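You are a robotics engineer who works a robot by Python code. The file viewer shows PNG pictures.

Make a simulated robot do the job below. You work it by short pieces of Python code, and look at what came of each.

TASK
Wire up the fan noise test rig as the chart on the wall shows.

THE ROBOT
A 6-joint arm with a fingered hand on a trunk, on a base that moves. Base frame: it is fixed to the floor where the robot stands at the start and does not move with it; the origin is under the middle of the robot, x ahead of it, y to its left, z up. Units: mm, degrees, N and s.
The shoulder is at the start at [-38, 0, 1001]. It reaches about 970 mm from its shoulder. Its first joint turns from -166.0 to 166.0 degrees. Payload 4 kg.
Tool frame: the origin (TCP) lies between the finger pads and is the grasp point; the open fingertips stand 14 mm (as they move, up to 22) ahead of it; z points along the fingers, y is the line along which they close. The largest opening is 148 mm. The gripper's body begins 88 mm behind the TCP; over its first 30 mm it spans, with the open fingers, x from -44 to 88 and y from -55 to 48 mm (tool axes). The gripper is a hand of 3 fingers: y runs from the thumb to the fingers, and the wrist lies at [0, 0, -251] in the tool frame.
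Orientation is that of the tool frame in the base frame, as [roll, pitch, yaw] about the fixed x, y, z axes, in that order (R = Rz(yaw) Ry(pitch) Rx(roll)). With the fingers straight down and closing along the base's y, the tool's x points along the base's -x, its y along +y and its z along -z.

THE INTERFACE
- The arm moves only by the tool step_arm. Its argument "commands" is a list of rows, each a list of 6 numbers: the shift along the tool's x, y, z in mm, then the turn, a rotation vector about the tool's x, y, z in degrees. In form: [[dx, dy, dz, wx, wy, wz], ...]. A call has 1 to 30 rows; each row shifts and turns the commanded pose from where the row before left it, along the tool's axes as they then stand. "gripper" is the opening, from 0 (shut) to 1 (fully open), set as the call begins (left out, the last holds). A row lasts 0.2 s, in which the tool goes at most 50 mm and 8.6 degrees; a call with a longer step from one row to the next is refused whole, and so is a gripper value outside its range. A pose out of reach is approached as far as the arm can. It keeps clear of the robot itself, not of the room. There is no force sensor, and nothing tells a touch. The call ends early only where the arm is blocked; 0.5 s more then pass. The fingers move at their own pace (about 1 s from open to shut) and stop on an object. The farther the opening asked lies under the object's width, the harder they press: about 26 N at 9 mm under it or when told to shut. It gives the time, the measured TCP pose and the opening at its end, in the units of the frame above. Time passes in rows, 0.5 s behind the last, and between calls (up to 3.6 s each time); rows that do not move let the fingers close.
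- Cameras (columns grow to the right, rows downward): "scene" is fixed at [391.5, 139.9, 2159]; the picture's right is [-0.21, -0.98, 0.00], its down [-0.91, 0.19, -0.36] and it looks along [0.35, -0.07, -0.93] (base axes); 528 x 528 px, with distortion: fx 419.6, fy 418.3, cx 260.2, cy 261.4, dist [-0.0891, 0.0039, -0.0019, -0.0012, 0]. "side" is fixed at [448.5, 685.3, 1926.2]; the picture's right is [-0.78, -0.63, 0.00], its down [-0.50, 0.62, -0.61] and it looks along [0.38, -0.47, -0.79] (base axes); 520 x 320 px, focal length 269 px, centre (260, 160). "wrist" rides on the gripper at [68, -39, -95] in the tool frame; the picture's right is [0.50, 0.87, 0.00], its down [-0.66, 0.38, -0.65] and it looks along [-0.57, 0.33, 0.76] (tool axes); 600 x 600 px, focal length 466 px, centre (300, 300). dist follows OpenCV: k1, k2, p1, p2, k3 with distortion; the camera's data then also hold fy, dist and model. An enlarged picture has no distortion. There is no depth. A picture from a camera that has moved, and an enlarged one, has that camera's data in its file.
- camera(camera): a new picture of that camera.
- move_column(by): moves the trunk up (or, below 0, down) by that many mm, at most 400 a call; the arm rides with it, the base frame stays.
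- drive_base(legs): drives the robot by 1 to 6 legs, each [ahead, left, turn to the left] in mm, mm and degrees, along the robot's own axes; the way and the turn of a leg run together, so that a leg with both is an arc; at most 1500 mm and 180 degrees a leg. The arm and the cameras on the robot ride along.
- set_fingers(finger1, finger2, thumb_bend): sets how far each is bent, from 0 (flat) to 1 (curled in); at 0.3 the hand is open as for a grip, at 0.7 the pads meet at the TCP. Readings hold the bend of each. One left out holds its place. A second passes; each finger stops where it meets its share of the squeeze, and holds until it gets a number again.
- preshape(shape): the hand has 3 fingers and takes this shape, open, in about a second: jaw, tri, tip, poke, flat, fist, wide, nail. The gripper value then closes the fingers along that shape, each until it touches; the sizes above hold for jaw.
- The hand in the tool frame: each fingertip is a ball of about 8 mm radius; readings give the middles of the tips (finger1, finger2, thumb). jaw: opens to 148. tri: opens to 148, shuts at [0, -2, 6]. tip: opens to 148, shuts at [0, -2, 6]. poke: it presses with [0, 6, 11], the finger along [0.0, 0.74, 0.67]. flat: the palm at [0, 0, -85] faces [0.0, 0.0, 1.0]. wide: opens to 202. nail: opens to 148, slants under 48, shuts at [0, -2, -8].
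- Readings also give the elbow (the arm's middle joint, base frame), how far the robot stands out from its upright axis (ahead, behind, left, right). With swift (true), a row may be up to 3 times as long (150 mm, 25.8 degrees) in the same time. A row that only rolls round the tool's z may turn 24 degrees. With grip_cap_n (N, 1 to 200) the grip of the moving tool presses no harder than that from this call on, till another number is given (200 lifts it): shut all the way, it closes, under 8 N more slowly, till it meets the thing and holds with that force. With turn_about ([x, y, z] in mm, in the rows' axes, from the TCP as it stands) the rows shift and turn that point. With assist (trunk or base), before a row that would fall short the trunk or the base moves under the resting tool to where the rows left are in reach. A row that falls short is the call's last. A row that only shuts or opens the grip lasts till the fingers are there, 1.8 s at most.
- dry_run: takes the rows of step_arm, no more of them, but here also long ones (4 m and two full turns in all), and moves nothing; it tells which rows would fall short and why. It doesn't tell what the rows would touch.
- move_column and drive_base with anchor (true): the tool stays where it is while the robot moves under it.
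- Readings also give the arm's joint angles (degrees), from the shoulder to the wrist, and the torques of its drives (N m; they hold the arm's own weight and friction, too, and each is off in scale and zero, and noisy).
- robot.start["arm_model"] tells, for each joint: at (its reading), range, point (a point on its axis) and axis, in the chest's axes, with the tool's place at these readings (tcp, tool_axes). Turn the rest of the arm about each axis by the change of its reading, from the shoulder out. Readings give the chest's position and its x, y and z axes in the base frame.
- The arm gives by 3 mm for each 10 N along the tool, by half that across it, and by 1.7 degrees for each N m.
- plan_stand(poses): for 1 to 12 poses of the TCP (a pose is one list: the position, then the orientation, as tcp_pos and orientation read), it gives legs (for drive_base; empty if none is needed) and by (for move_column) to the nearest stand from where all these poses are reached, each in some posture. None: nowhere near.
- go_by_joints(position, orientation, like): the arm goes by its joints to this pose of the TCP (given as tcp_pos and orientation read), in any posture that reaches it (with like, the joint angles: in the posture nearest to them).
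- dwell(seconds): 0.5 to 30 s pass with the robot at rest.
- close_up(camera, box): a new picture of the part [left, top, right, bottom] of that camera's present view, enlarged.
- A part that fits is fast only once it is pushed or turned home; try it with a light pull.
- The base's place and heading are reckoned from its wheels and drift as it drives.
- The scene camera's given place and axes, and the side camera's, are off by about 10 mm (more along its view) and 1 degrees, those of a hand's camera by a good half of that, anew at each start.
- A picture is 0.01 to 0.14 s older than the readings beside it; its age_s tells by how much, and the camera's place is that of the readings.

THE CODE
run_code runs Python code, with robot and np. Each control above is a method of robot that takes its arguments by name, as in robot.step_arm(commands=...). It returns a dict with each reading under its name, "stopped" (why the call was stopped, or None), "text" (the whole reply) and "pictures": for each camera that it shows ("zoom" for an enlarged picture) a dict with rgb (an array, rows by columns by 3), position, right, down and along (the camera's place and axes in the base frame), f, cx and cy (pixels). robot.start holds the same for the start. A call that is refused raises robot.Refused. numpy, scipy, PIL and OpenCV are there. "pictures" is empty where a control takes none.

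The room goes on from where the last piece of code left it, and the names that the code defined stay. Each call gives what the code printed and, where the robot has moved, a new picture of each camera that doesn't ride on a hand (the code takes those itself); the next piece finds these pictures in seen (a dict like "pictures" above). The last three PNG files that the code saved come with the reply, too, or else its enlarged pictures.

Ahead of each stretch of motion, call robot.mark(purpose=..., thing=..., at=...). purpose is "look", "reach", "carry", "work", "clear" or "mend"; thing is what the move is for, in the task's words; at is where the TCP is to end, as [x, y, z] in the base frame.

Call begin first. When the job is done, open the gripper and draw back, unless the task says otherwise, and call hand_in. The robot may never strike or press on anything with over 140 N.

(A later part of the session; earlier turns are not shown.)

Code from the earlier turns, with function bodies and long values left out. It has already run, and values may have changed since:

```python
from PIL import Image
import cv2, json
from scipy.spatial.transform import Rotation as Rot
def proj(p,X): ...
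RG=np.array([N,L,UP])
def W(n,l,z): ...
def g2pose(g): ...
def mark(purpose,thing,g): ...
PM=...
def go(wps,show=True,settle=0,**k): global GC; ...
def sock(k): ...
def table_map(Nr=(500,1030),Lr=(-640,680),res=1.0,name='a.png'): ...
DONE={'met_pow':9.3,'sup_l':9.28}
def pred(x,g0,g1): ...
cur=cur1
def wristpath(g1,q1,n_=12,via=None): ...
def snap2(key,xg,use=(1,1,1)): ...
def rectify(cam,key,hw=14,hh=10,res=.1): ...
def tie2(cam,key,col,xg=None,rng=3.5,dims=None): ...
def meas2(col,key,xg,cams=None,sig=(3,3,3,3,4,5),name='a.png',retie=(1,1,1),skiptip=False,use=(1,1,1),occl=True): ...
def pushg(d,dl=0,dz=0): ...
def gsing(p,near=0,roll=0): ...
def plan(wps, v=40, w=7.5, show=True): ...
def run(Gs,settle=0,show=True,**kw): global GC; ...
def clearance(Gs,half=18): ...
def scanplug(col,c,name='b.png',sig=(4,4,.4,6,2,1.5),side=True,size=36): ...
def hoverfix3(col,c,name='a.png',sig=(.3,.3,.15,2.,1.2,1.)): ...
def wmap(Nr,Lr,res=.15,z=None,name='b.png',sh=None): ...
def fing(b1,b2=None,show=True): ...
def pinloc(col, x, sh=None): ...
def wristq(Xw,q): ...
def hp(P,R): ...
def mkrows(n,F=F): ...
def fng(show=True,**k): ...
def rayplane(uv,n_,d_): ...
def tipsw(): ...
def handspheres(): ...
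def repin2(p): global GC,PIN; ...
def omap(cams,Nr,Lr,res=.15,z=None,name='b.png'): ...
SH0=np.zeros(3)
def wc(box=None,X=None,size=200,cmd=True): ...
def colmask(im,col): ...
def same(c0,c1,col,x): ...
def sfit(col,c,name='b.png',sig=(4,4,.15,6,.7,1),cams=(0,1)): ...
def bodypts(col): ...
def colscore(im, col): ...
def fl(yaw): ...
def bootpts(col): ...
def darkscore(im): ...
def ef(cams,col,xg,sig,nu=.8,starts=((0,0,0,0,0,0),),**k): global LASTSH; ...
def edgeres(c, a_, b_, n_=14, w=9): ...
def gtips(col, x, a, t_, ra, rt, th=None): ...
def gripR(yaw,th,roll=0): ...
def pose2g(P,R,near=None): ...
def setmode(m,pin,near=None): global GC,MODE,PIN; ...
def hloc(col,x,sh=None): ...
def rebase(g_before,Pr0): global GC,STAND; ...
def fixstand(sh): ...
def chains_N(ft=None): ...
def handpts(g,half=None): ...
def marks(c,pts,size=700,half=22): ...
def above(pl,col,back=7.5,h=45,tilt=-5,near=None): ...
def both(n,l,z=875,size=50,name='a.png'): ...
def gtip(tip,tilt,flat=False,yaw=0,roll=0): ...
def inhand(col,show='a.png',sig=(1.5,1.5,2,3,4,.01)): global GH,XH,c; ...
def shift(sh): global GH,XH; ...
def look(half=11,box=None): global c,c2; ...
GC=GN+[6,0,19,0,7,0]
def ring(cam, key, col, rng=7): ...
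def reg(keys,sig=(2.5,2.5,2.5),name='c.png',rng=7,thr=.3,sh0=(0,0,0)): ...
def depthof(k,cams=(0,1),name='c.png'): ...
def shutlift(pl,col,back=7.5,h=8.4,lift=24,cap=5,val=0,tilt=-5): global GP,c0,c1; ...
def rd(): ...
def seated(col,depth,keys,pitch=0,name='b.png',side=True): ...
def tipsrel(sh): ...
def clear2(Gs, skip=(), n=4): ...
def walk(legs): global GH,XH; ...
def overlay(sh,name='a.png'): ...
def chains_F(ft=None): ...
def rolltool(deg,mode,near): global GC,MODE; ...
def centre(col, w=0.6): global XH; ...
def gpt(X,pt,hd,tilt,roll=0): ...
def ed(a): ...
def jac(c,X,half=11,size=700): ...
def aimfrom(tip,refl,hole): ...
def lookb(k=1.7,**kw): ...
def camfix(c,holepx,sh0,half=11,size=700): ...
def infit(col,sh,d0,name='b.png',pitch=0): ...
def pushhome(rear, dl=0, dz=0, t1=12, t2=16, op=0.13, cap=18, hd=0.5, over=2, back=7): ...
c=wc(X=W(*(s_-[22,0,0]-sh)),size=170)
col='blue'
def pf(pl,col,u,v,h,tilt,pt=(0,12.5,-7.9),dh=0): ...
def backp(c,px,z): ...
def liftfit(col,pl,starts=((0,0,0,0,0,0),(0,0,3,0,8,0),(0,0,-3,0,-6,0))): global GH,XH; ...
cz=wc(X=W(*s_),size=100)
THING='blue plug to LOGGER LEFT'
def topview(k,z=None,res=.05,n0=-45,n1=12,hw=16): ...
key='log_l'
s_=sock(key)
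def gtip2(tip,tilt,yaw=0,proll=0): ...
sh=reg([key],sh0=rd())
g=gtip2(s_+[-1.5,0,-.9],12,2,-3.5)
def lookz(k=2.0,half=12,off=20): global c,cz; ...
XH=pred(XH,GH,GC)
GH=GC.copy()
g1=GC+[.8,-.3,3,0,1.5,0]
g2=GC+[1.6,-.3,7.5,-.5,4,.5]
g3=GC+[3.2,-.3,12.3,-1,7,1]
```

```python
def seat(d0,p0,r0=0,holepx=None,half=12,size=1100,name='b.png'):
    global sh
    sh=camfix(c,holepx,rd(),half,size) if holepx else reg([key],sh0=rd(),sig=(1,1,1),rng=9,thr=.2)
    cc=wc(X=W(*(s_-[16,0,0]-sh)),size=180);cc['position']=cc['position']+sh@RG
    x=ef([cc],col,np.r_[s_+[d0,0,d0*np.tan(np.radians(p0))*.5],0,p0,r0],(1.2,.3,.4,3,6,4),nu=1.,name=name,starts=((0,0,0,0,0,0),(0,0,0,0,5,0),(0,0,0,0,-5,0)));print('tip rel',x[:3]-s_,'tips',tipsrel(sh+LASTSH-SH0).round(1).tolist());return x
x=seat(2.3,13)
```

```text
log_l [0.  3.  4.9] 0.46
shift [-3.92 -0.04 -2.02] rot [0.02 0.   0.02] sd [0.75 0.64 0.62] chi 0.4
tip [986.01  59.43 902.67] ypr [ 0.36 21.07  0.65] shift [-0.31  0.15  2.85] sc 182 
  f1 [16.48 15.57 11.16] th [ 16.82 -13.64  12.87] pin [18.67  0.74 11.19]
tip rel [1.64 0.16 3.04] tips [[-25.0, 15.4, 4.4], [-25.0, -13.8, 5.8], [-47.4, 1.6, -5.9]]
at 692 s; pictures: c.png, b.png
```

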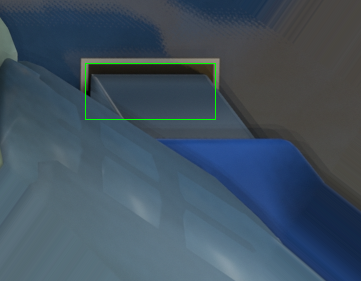

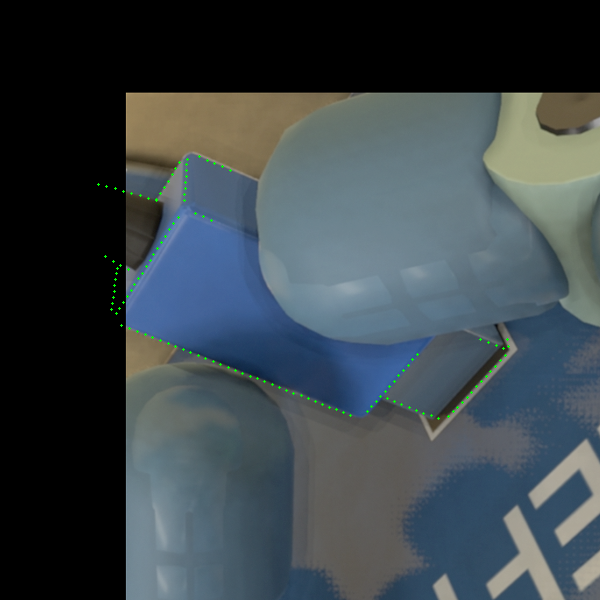

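```python
def ptof(g,pt):
    P,R=g2pose(g);return RG@(P+R@np.array(pt,float))
def about(pt,d,dt=0,dh=0,dr=0,g=None):
    g=GC if g is None else g;return gpt(ptof(g,pt)+d,pt,g[3]+dh,g[4]+dt,g[5]+dr)
th=np.array(cur['fingertips'][2]);g1=about(th,[-.8,-.3,7.5],5);print(g1,clear2([g1]))
mark('work',THING,g1);go([g1],cmd=True,v=2.5,w=2);lookz();print(tipsrel(rd()),cur['joint torques'])
```

```text
[963.91  59.53 913.49  -2.72  25.    -0.52] [(4.9, 'device', 'f1pip'), (7.1, 'device', 'f2dip'), (11.9, 'log_r', 'f2dip'), (30.0, 'table', 'thdip')]
t 694.0 g [958.82  56.72 914.66  -2.93  24.1   -0.7 ] err [-5.09 -2.81  1.17 -0.21 -0.9  -0.18] q [ 22.8  23.1  72.   15.4  50.3 -26.3] tips [[8.6, 3.9, -11.5], [-7.8, 3.5, -11.3]]
[[8.6, 3.9, -11.5], [-7.8, 3.5, -11.3], [-0.4, -17.9, -7.5]] [-4.99 -0.81  0.97] 
 [[ 33.77  25.23  20.28]
 [  2.56 -31.41  34.23]]
[[-29.78   8.28  16.4 ]
 [-30.83  -8.09  16.2 ]
 [-48.26   0.03   3.65]] [1.28, -21.73, 0.5, -11.03, 1.12, -2.6, 0.1]
at 694 s; pictures: scene, side, a.png
```

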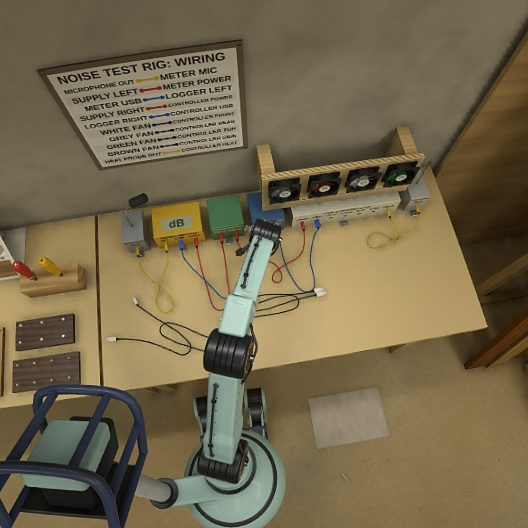

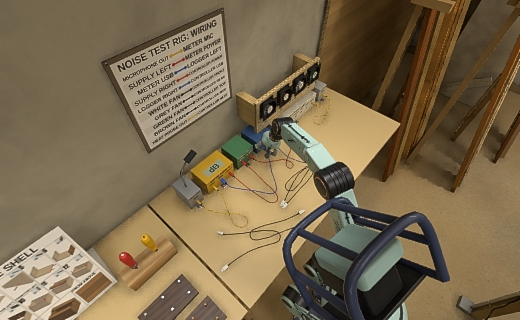

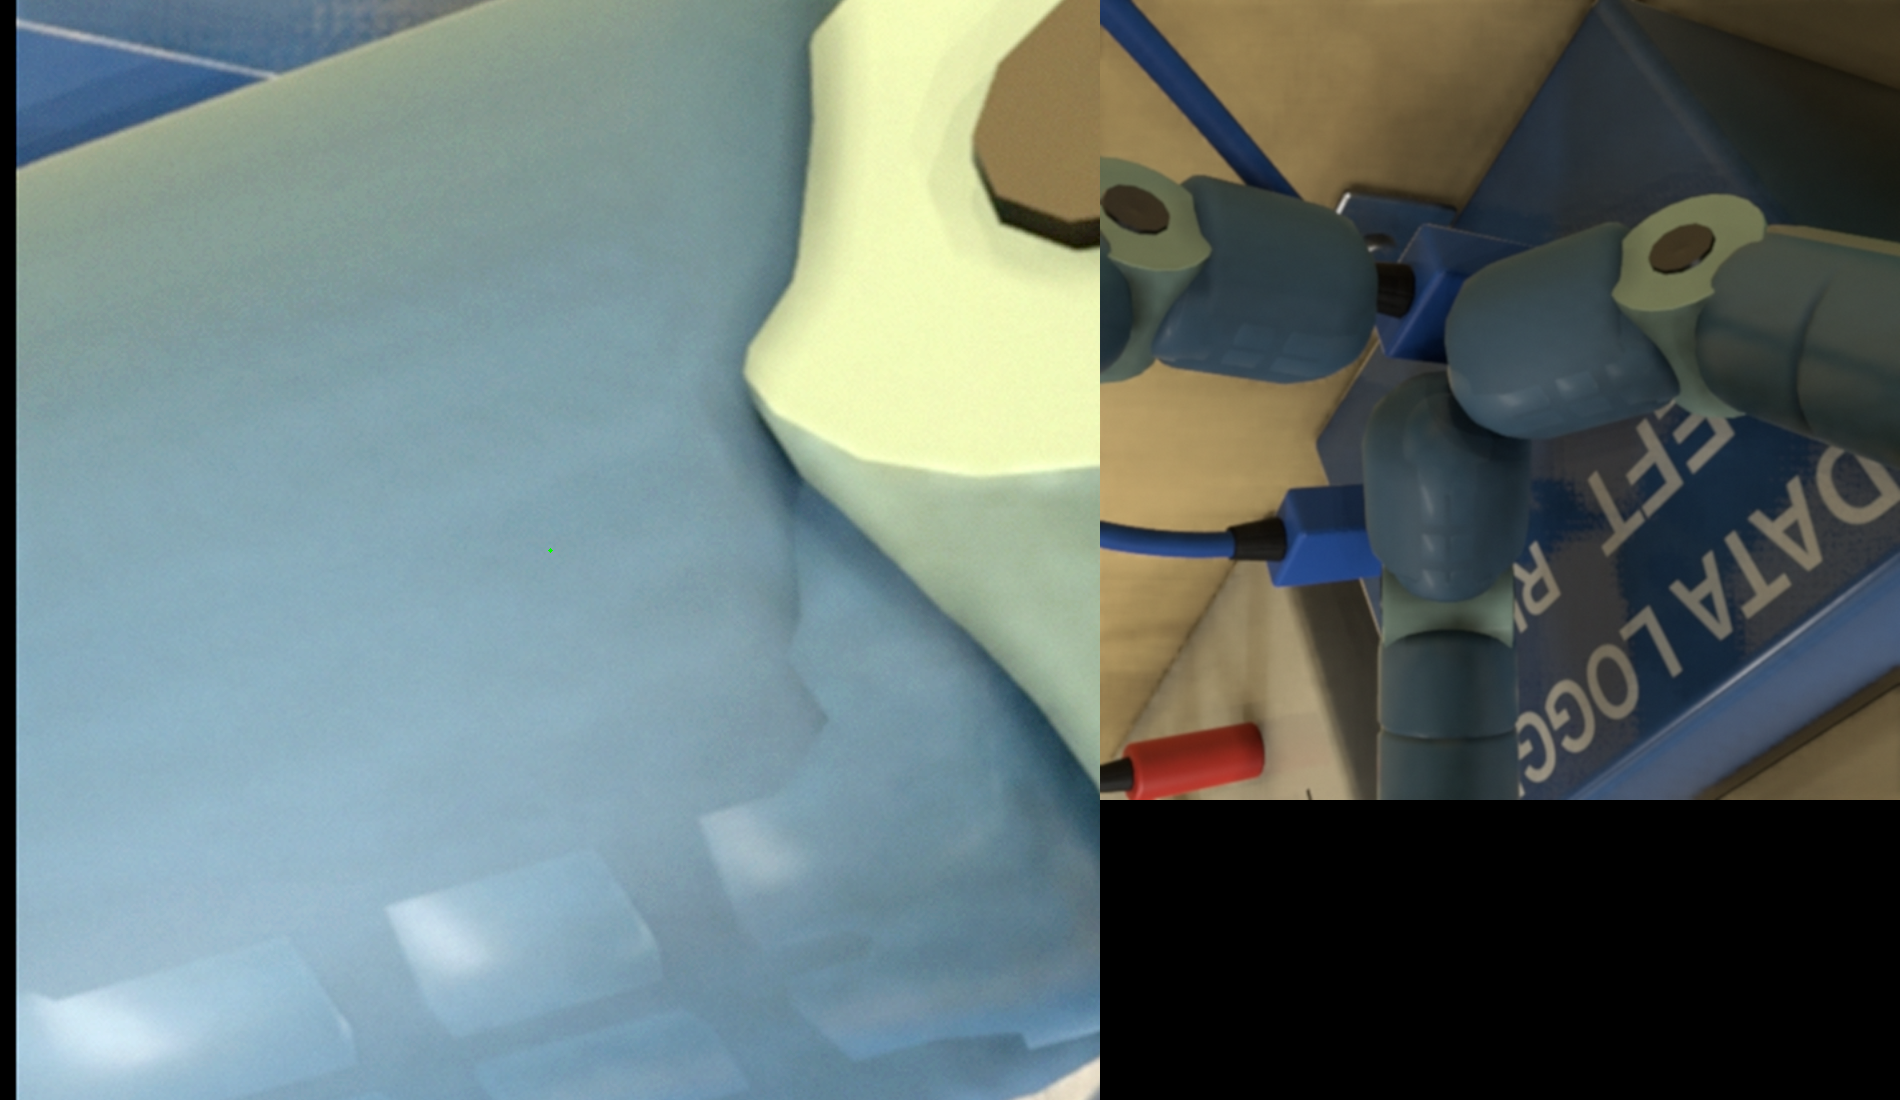

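```python
sh=rd()+[.3,.5,0]
cc=wc(X=W(*(s_-[28,0,0]-sh)),size=200);cc['position']=cc['position']+sh@RG
x=ef([cc],col,np.r_[s_+[3,0,.3],0,8,0],(1.,.3,.3,3,6,3),nu=.8,name='b.png',skiptip=True,starts=((0,0,0,0,0,0),(0,0,0,0,5,0),(0,0,0,0,-5,0)));print(x[:3]-s_,tipsrel(sh))
both(965,59,895,36,'c.png')
```

```text
tip [987.9   56.54 895.22] ypr [-6.14 -3.42 -0.74] shift [-0.4   1.23 -0.29] sc -32 
  f1 [ 5.34  9.68 17.86] th [ 6.05 -6.71 17.48] pin [10.67  1.38 16.49]
[ 3.53 -2.73 -4.41] [[-29.48   8.78  16.4 ]
 [-30.53  -7.59  16.2 ]
 [-47.96   0.53   3.65]]
at 694 s; pictures: b.png, c.png
```

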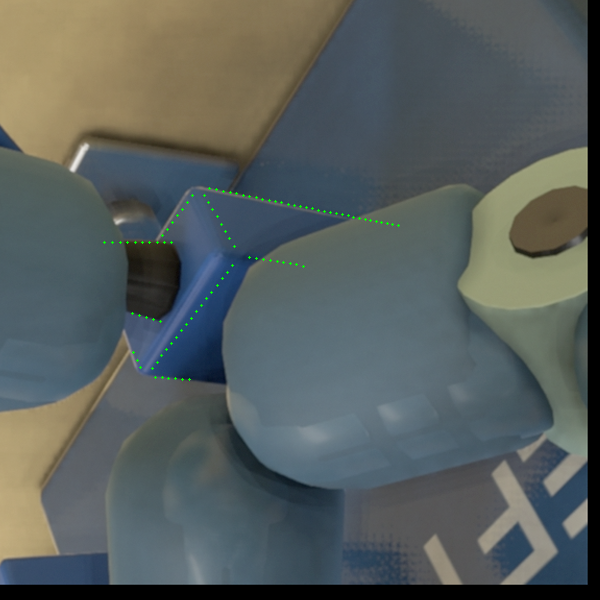

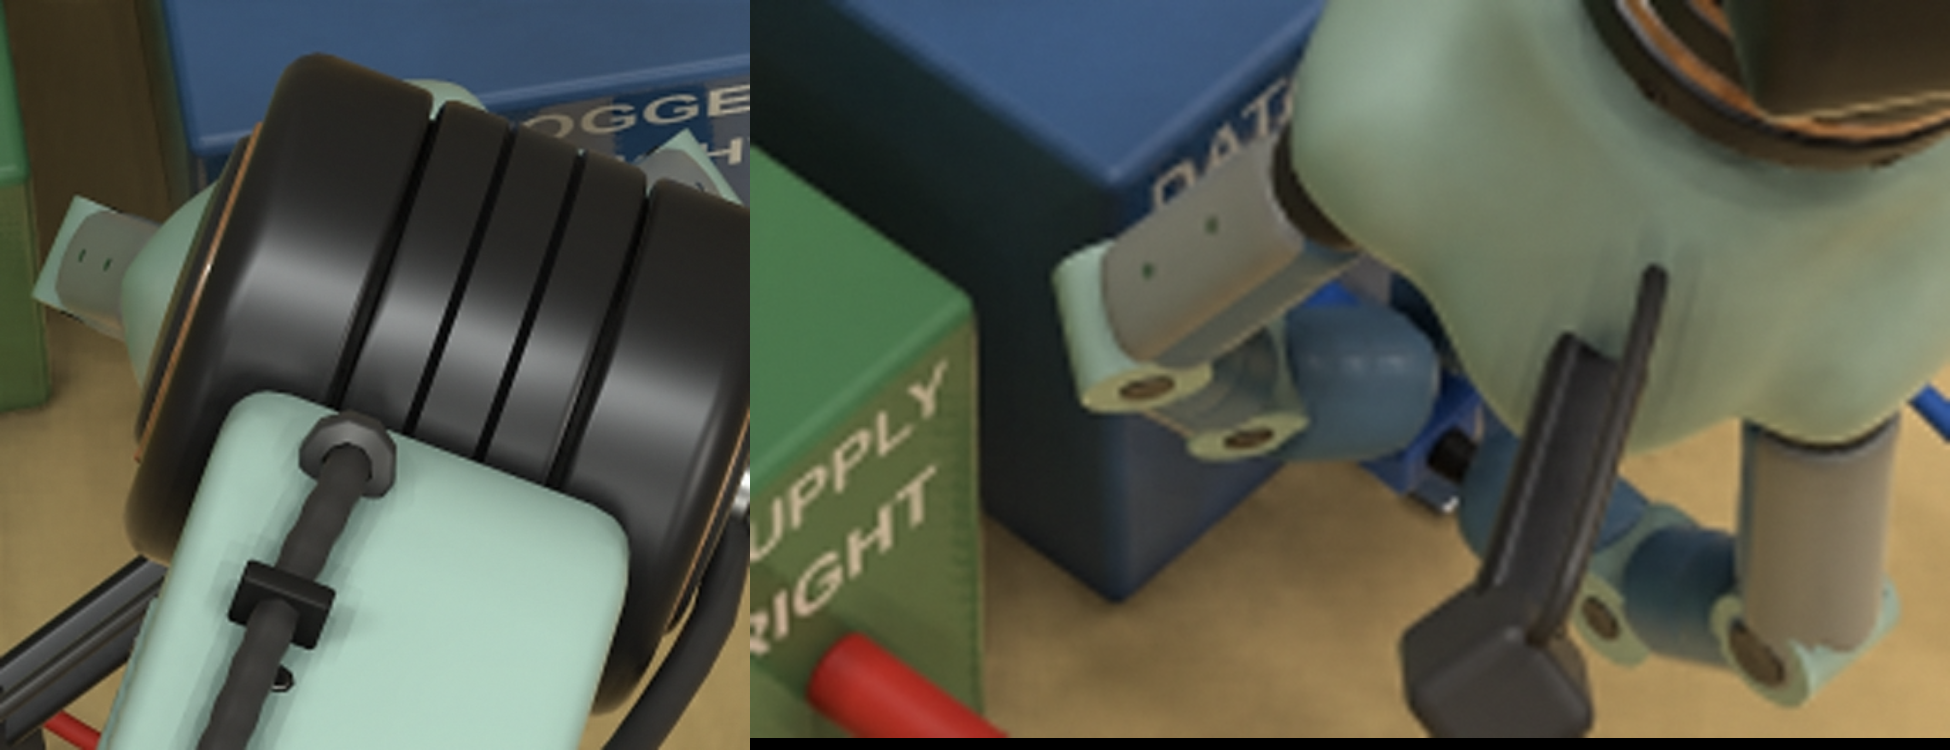

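```python
cc=wc(box=(230,200,430,400));cc['position']=cc['position']+sh@RG
im=cv2.resize(np.clip(cc['rgb']*1.8,0,255).astype(np.uint8),None,fx=2,fy=2,interpolation=cv2.INTER_CUBIC);print(cc['rgb'].shape)
for p0,cl in ((0,(0,255,0)),(8,(255,0,0))):
    xx=np.r_[s_+[3.5,0,.3],0,p0,0];Rm=Rot.from_euler('y',-p0,degrees=True).as_matrix()
    for a_,b_,c_ in ((-36.4,7.9,-4.5),(-36.4,7.9,4.5),(-36.4,-7.9,4.5),(-20,7.9,-4.5),(-28,-7.9,4.5),(-45,0,0)):
        uv=proj(cc,W(*(xx[:3]+Rm@[a_,b_,c_])))*2+.5;cv2.circle(im,tuple(uv.round().astype(int).tolist()),3,cl,-1)
for k in ('log_r',):
    s2=sock(k)
    for a_,b_,c_ in ((-27.8,7.9,-4.5),(-27.8,7.9,4.5)):
        uv=proj(cc,W(*(s2+[a_,b_,c_])))*2+.5;cv2.circle(im,tuple(uv.round().astype(int).tolist()),3,(255,255,0),-1)
Image.fromarray(im).save('a.png')
```

```text
(600, 600, 3)
at 694 s; pictures: a.png
```

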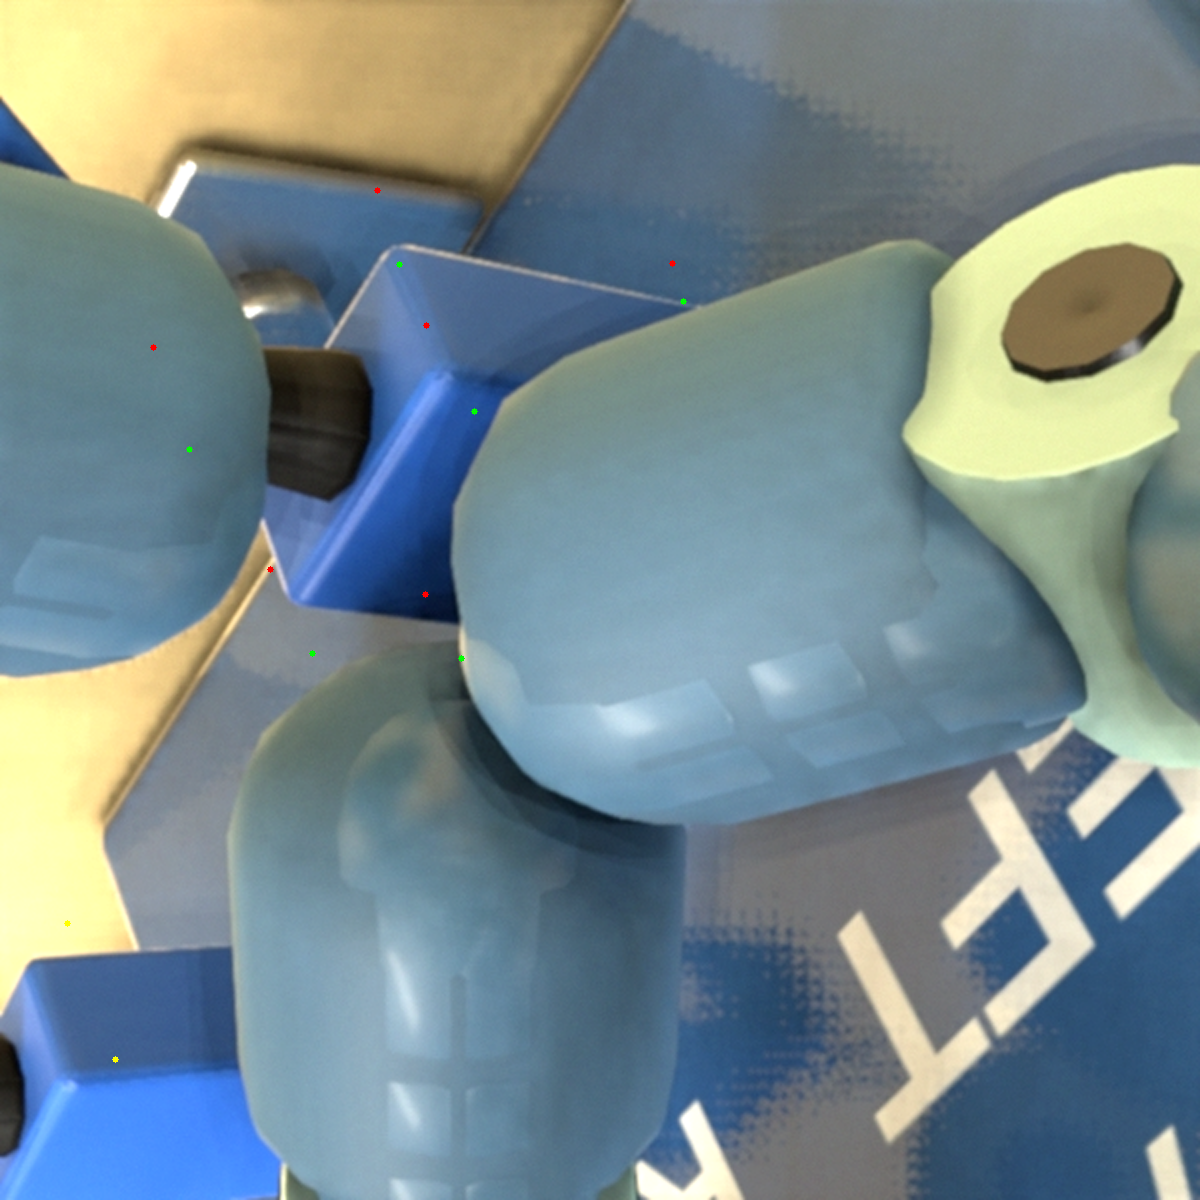

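```python
th=np.array(cur['fingertips'][2]);g1=about(th,[5,0,.8],2);print(g1,clear2([g1]))
mark('work',THING,g1);go([g1],cmd=True,v=1.7,w=2,gripper=.08,grip_cap_n=22,settle=1);print(cur['fingertips'],tipsrel(rd()),rd(),cur['joint torques'])
def rearview(ps=((3.5,0),(8.6,0)),k=1.8,box=(230,200,430,400)):
    sh=rd()+[.3,.5,0];cc=wc(box=box);cc['position']=cc['position']+sh@RG
    im=cv2.resize(np.clip(cc['rgb']*k,0,255).astype(np.uint8),None,fx=2,fy=2,interpolation=cv2.INTER_CUBIC);b=PM[col]['b'];L=b[0]+PM[col]['t'][0]
    for (d0,p0),cl in zip(ps,((255,0,0),(0,255,0),(255,255,0))):
        Rm=Rot.from_euler('y',-p0,degrees=True).as_matrix()
        for a_,b_,c_ in ((-L,1,-1),(-L,1,1),(-L,-1,1)):
            uv=proj(cc,W(*(s_+[d0,0,0]+Rm@[a_,b_*b[1]/2,c_*b[2]/2])))*2+.5;cv2.circle(im,tuple(uv.round().astype(int).tolist()),3,cl,-1)
    Image.fromarray(im).save('a.png')
rearview()
```

```text
[968.51  59.56 915.08  -2.72  27.    -0.52] [(2.4, 'device', 'f1dip'), (5.2, 'device', 'f2dip'), (16.5, 'log_r', 'f2dip'), (30.6, 'table', 'thdip')]
t 695.5 g [960.3   57.2  916.27  -2.83  25.8   -1.  ] err [-8.21 -2.36  1.19 -0.11 -1.2  -0.48] q [ 22.9  22.6  73.3  16.5  48.1 -27.4] tips [[12.2, 7.0, -8.1], [-11.5, 7.8, -7.9]]
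[[12.2, 7.0, -8.1], [-11.5, 7.8, -7.9], [0.2, -14.6, -7.9]] [[-23.89  12.14  16.18]
 [-24.21 -11.57  16.59]
 [-43.59   0.97   6.31]] [-8.11 -0.36  0.99] [-0.97, -22.41, 0.41, -13.7, 2.07, -4.49, 0.11]
at 696 s; pictures: scene, side, a.png
```

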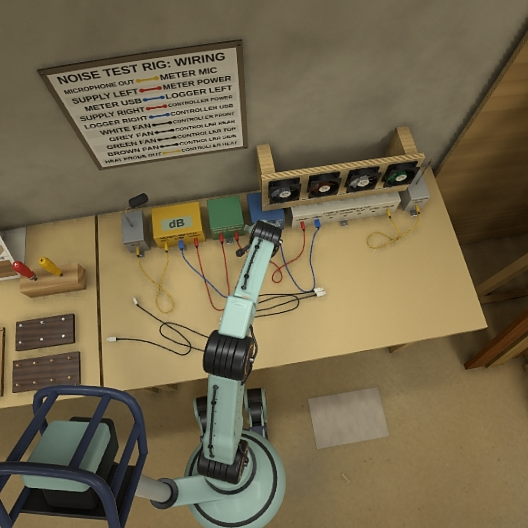

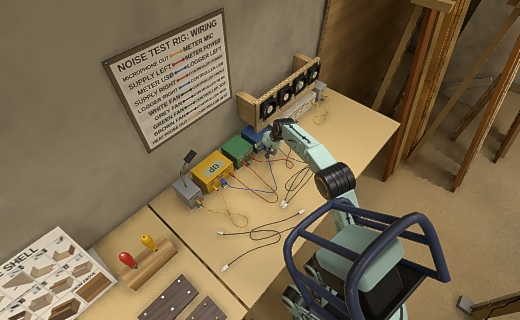

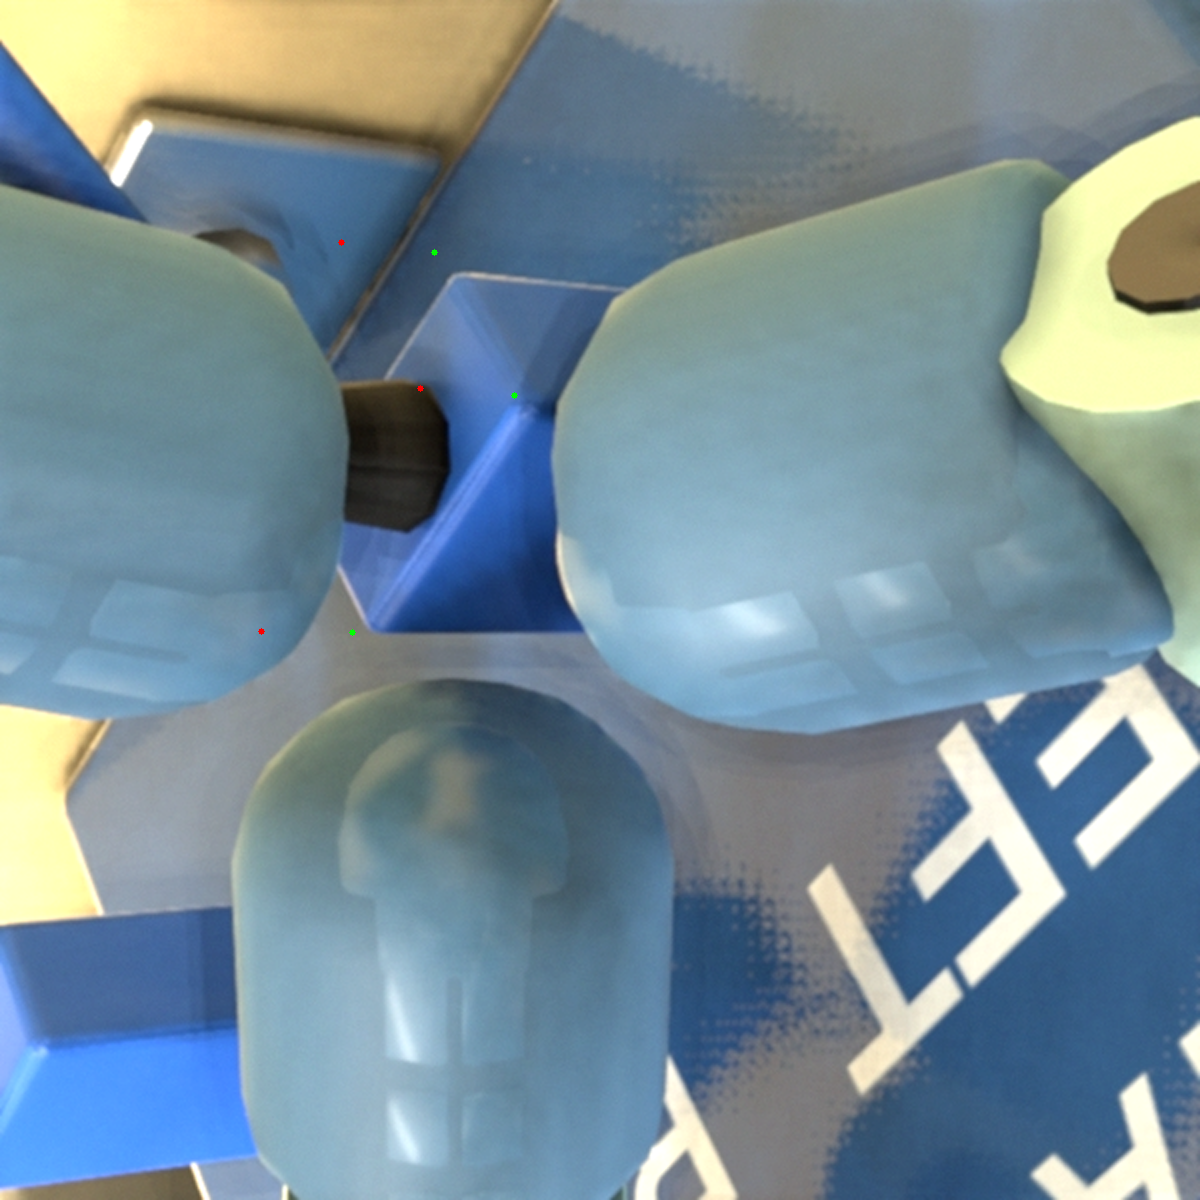

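```python
g1=GC+[-14,0,4,0,0,0];g2=GC+[-34,25,36,0,0,0]
th=(0,-13.4,-8);s2=sock('met_usb')
gB=gpt(s2+[-52,0,4],th,0,24);gA=gpt(s2+[-58,-25,34],th,0,24);gC=gpt(s2+[-40,0,4.5],th,0,25)
Gs,ok=plan([g1,g2,gA,gB],v=34);print(clear2(Gs[1:]),clear2([gC]))
mark('clear',THING,g2);go([g1],cmd=True,v=7)
THING='blue plug in NOISE METER USB';mark('reach',THING,gB)
Gs,ok=plan([g2,gA,gB],v=34)
if ok: run(Gs)
key='met_usb';s_=s2;print(rd(),tipsrel(rd()));rearview(((7.6,2),(8.6,0)),box=(190,170,450,430));DONE['log_l']=depthof('log_l');Image.fromarray(np.hstack([topview(k) for k in ('log_l','log_r')])).save('b.png')
```

```text
12 rows 1 0 every row is in reach []
[(1.7, 'met_usb', 'f2tip'), (1.8, 'met_usb', 'f1tip'), (14.6, 'met_pow', 'f2dip'), (15.5, 'met_mic', 'f1dip')] [(1.2, 'met_usb', 'f1tip'), (1.6, 'met_usb', 'f2tip'), (5.3, 'device', 'f2dip'), (6.0, 'device', 'f1dip')]
t 696.6 g [955.1   57.22 920.19  -2.93  26.3   -1.  ] err [ 0.59 -2.33  1.11 -0.21 -0.7  -0.48] q [ 23.4  20.8  75.7  17.3  47.1 -28.3] tips [[12.2, 7.0, -8.1], [-11.5, 7.8, -7.9]]
11 rows 1 0 every row is in reach []
t 699.2 g [951.64 326.51 911.95  -0.63  23.8   -0.4 ] err [ 0.64 -1.49 -0.05 -0.63 -0.2  -0.4 ] q [-6.8 15.5 83.6 -6.6 44.3 10.4] tips [[12.2, 7.0, -8.1], [-11.5, 7.8, -7.9]]
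[ 0.74  0.51 -0.25] [[-33.17  12.12  11.92]
 [-32.36 -11.58  12.06]
 [-52.1    0.32   3.05]]
log_l depth 8.8 of 8.6 off [-0.48 -0.59] [-0.31 -2.42 -1.41]
at 699 s; pictures: scene, side, a.png, c.png, b.png
```

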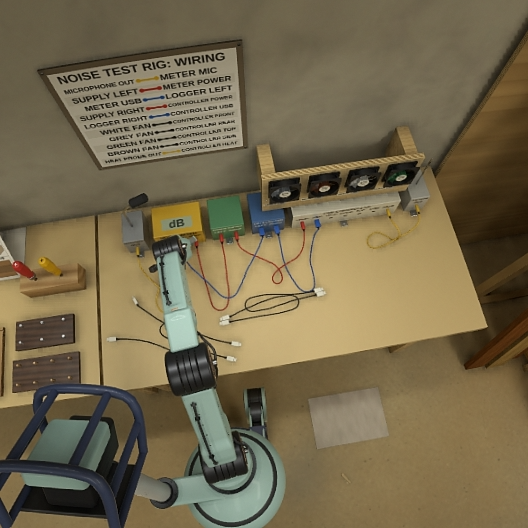

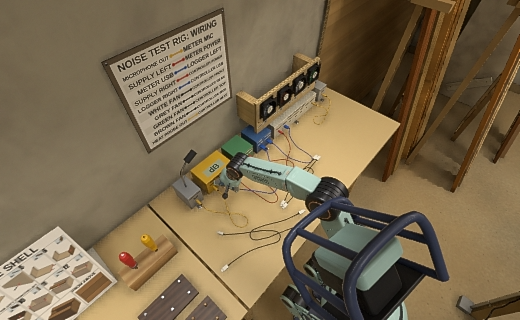

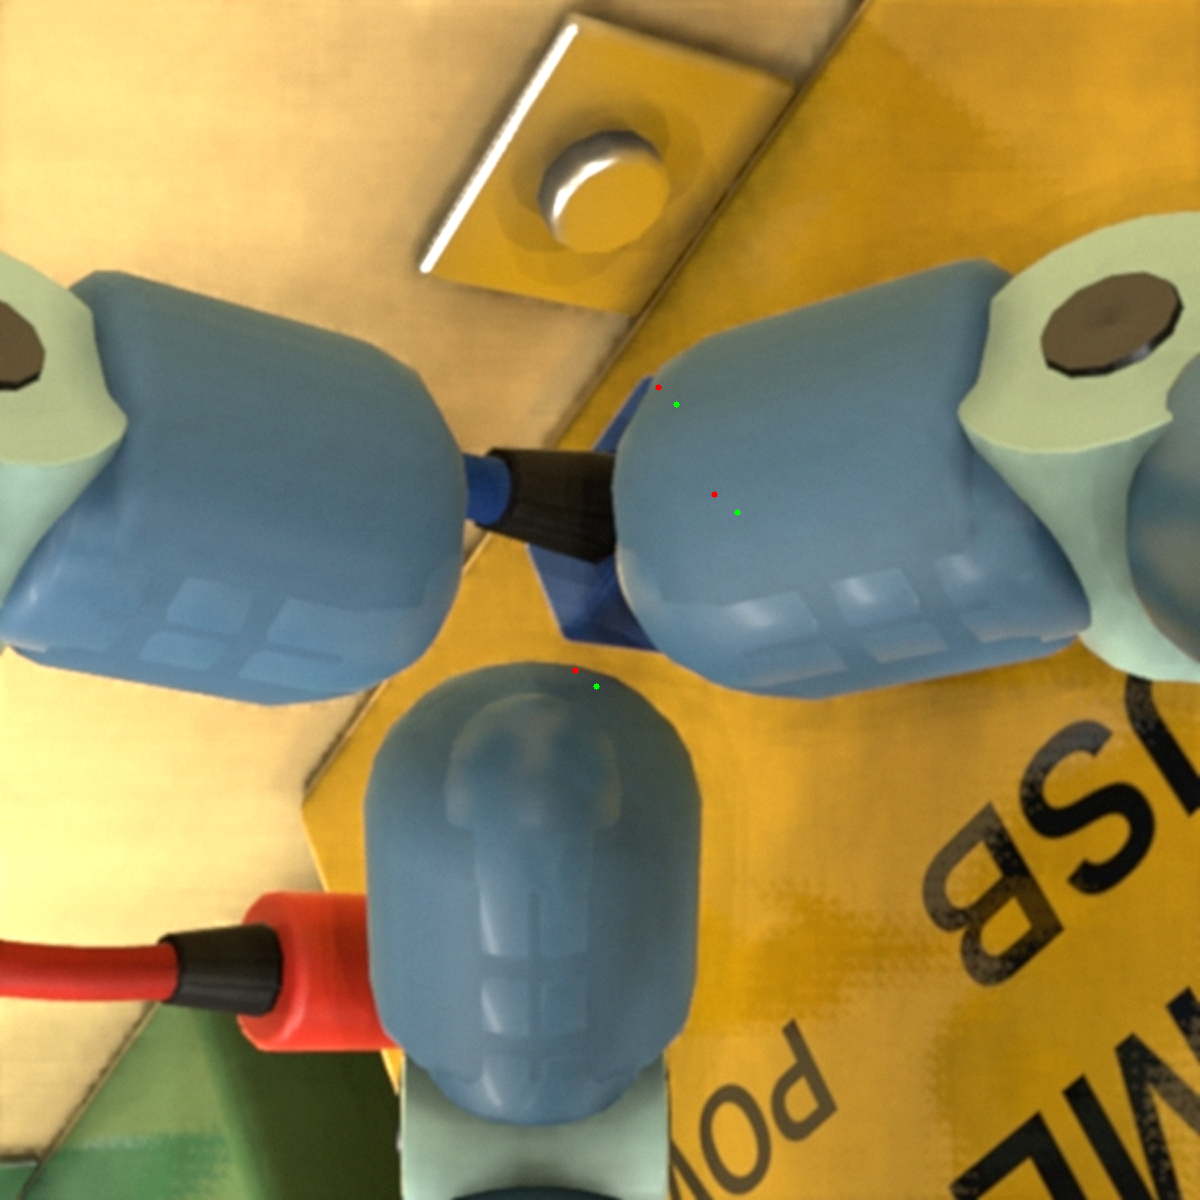

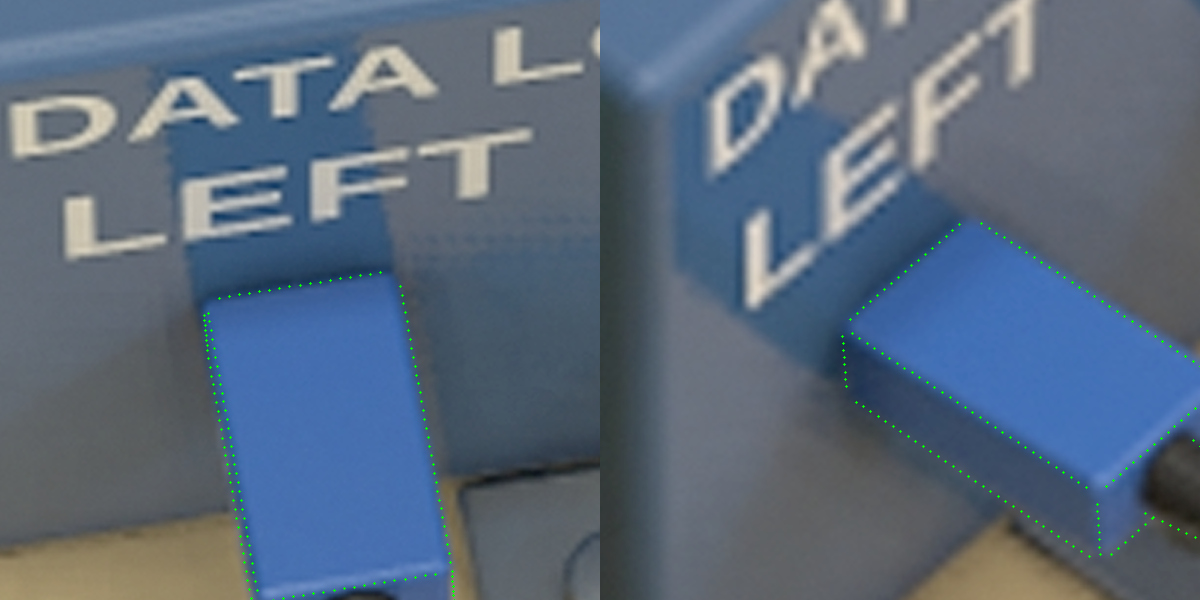

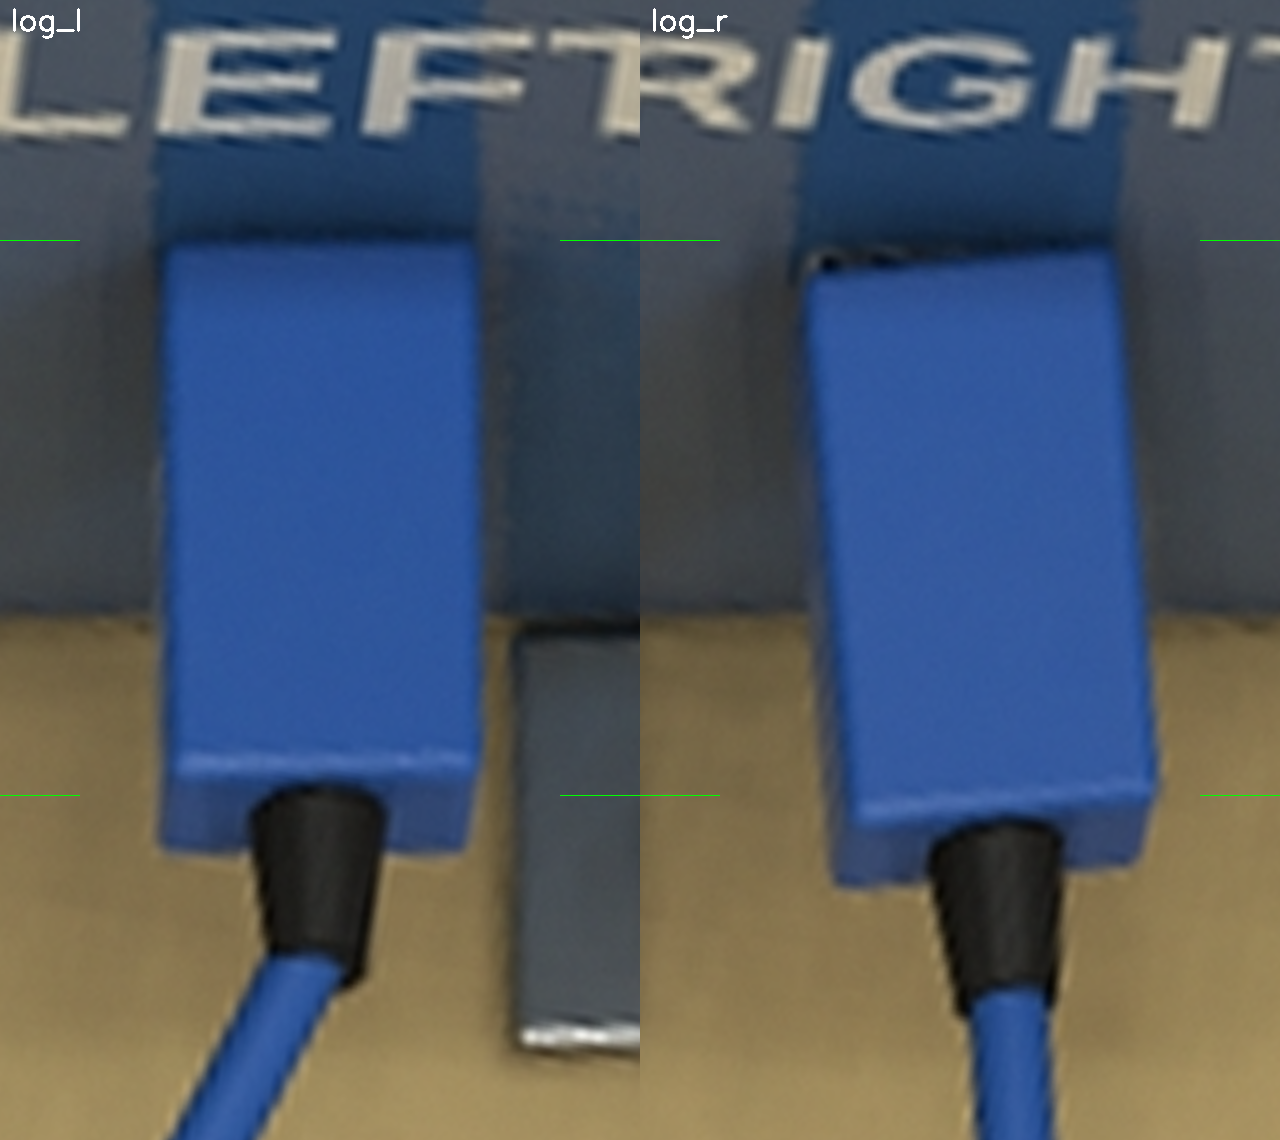

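```python
gC=gpt(s_+[-38.5,0,4],th,0,25.5);mark('work',THING,gC);go([gpt(s_+[-47,0,3.5],th,0,24.5),gC],cmd=True,v=3.5,settle=1)
print(cur['fingertips'],tipsrel(rd()),rd(),cur['joint torques']);rearview(((7.6,2),(8.6,0)),box=(190,170,450,430))
t=table_map((520,900),(150,680),0.5,'b.png')
```

```text
t 701.1 g [960.36 327.35 913.6   -0.63  24.6   -0.2 ] err [-4.42 -1.24  0.88 -0.63 -0.9  -0.2 ] q [-6.6 16.7 81.8 -6.2 44.2 10. ] tips [[12.2, 7.0, -8.1], [-11.5, 7.8, -7.9]]
[[12.2, 7.0, -8.1], [-11.5, 7.8, -7.9], [0.6, -17.7, -6.3]] [[-24.45  12.96  13.56]
 [-23.64 -10.74  13.72]
 [-45.97   1.36   1.3 ]] [-4.32  0.76  0.68] [2.32, -19.69, 0.36, -11.36, -0.55, -3.32, 0.07]
at 701 s; pictures: scene, side, a.png, b.png
```

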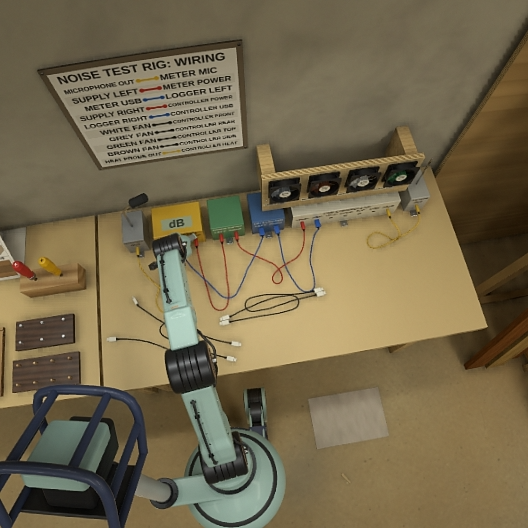

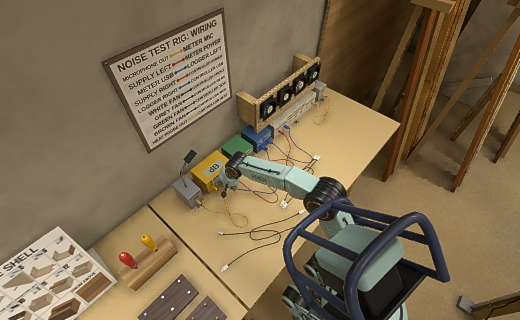

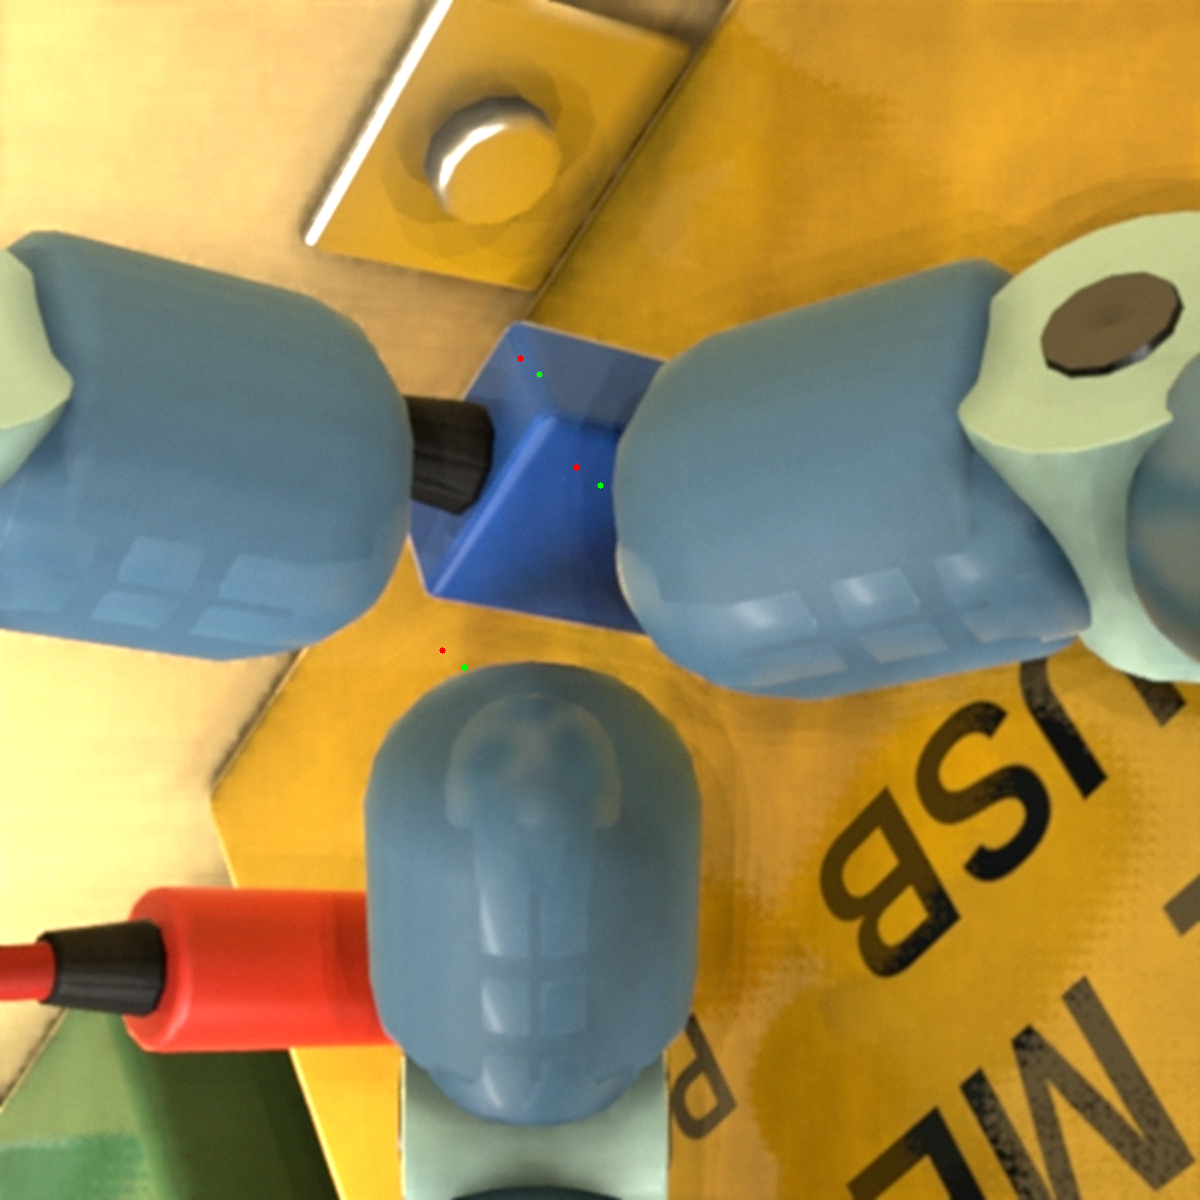

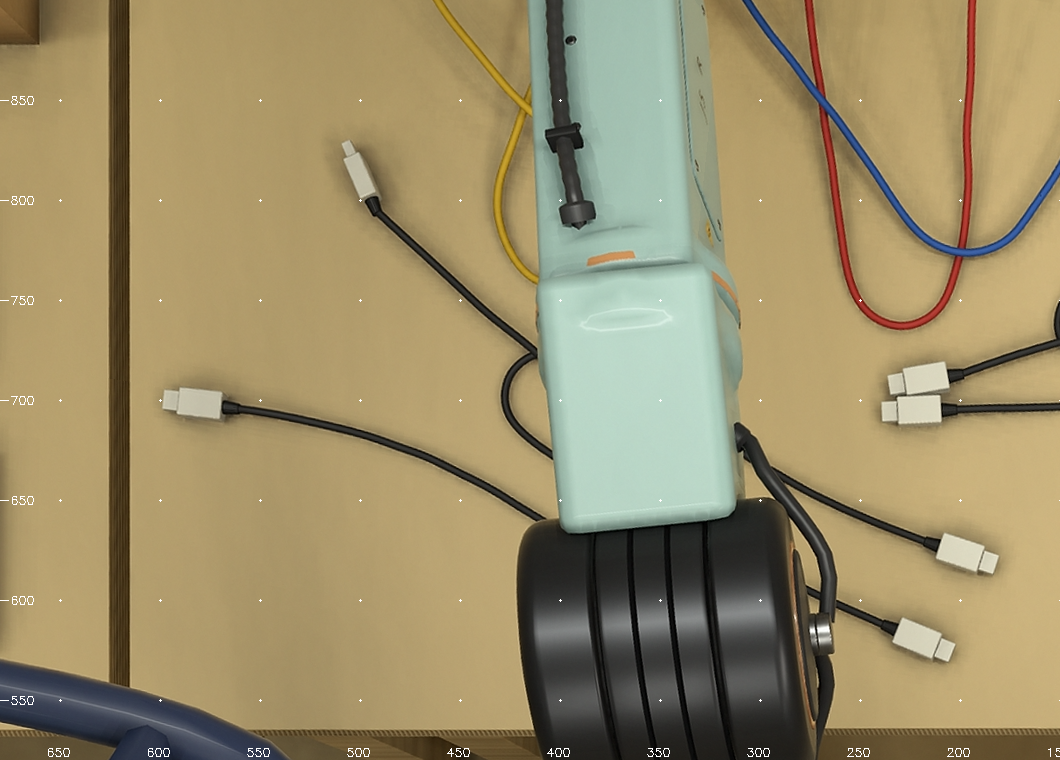

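```python
g=GC+[1,-.7,4,0,0,0];mark('work',THING,g);go([g],cmd=True,v=1.5,settle=1)
print(cur['fingertips'],tipsrel(rd()),rd(),cur['joint torques']);rearview(((7.6,0),(8.6,0)),box=(190,170,450,430))
```

```text
t 702.3 g [959.86 325.83 916.49  -0.73  24.5   -0.3 ] err [-5.92 -2.05 -0.22 -0.73 -1.   -0.3 ] q [-6.6 16.5 81.5 -6.1 44.8  9.8] tips [[12.2, 7.0, -8.1], [-11.5, 7.8, -7.9]]
[[12.2, 7.0, -8.1], [-11.5, 7.8, -7.9], [0.0, -14.8, -6.7]] [[-24.95  11.45  16.45]
 [-24.14 -12.25  16.61]
 [-44.02  -0.75   5.8 ]] [-5.82 -0.05 -0.42] [3.75, -19.92, 0.34, -13.68, -0.91, -4.71, 0.12]
at 702 s; pictures: scene, side, a.png
```

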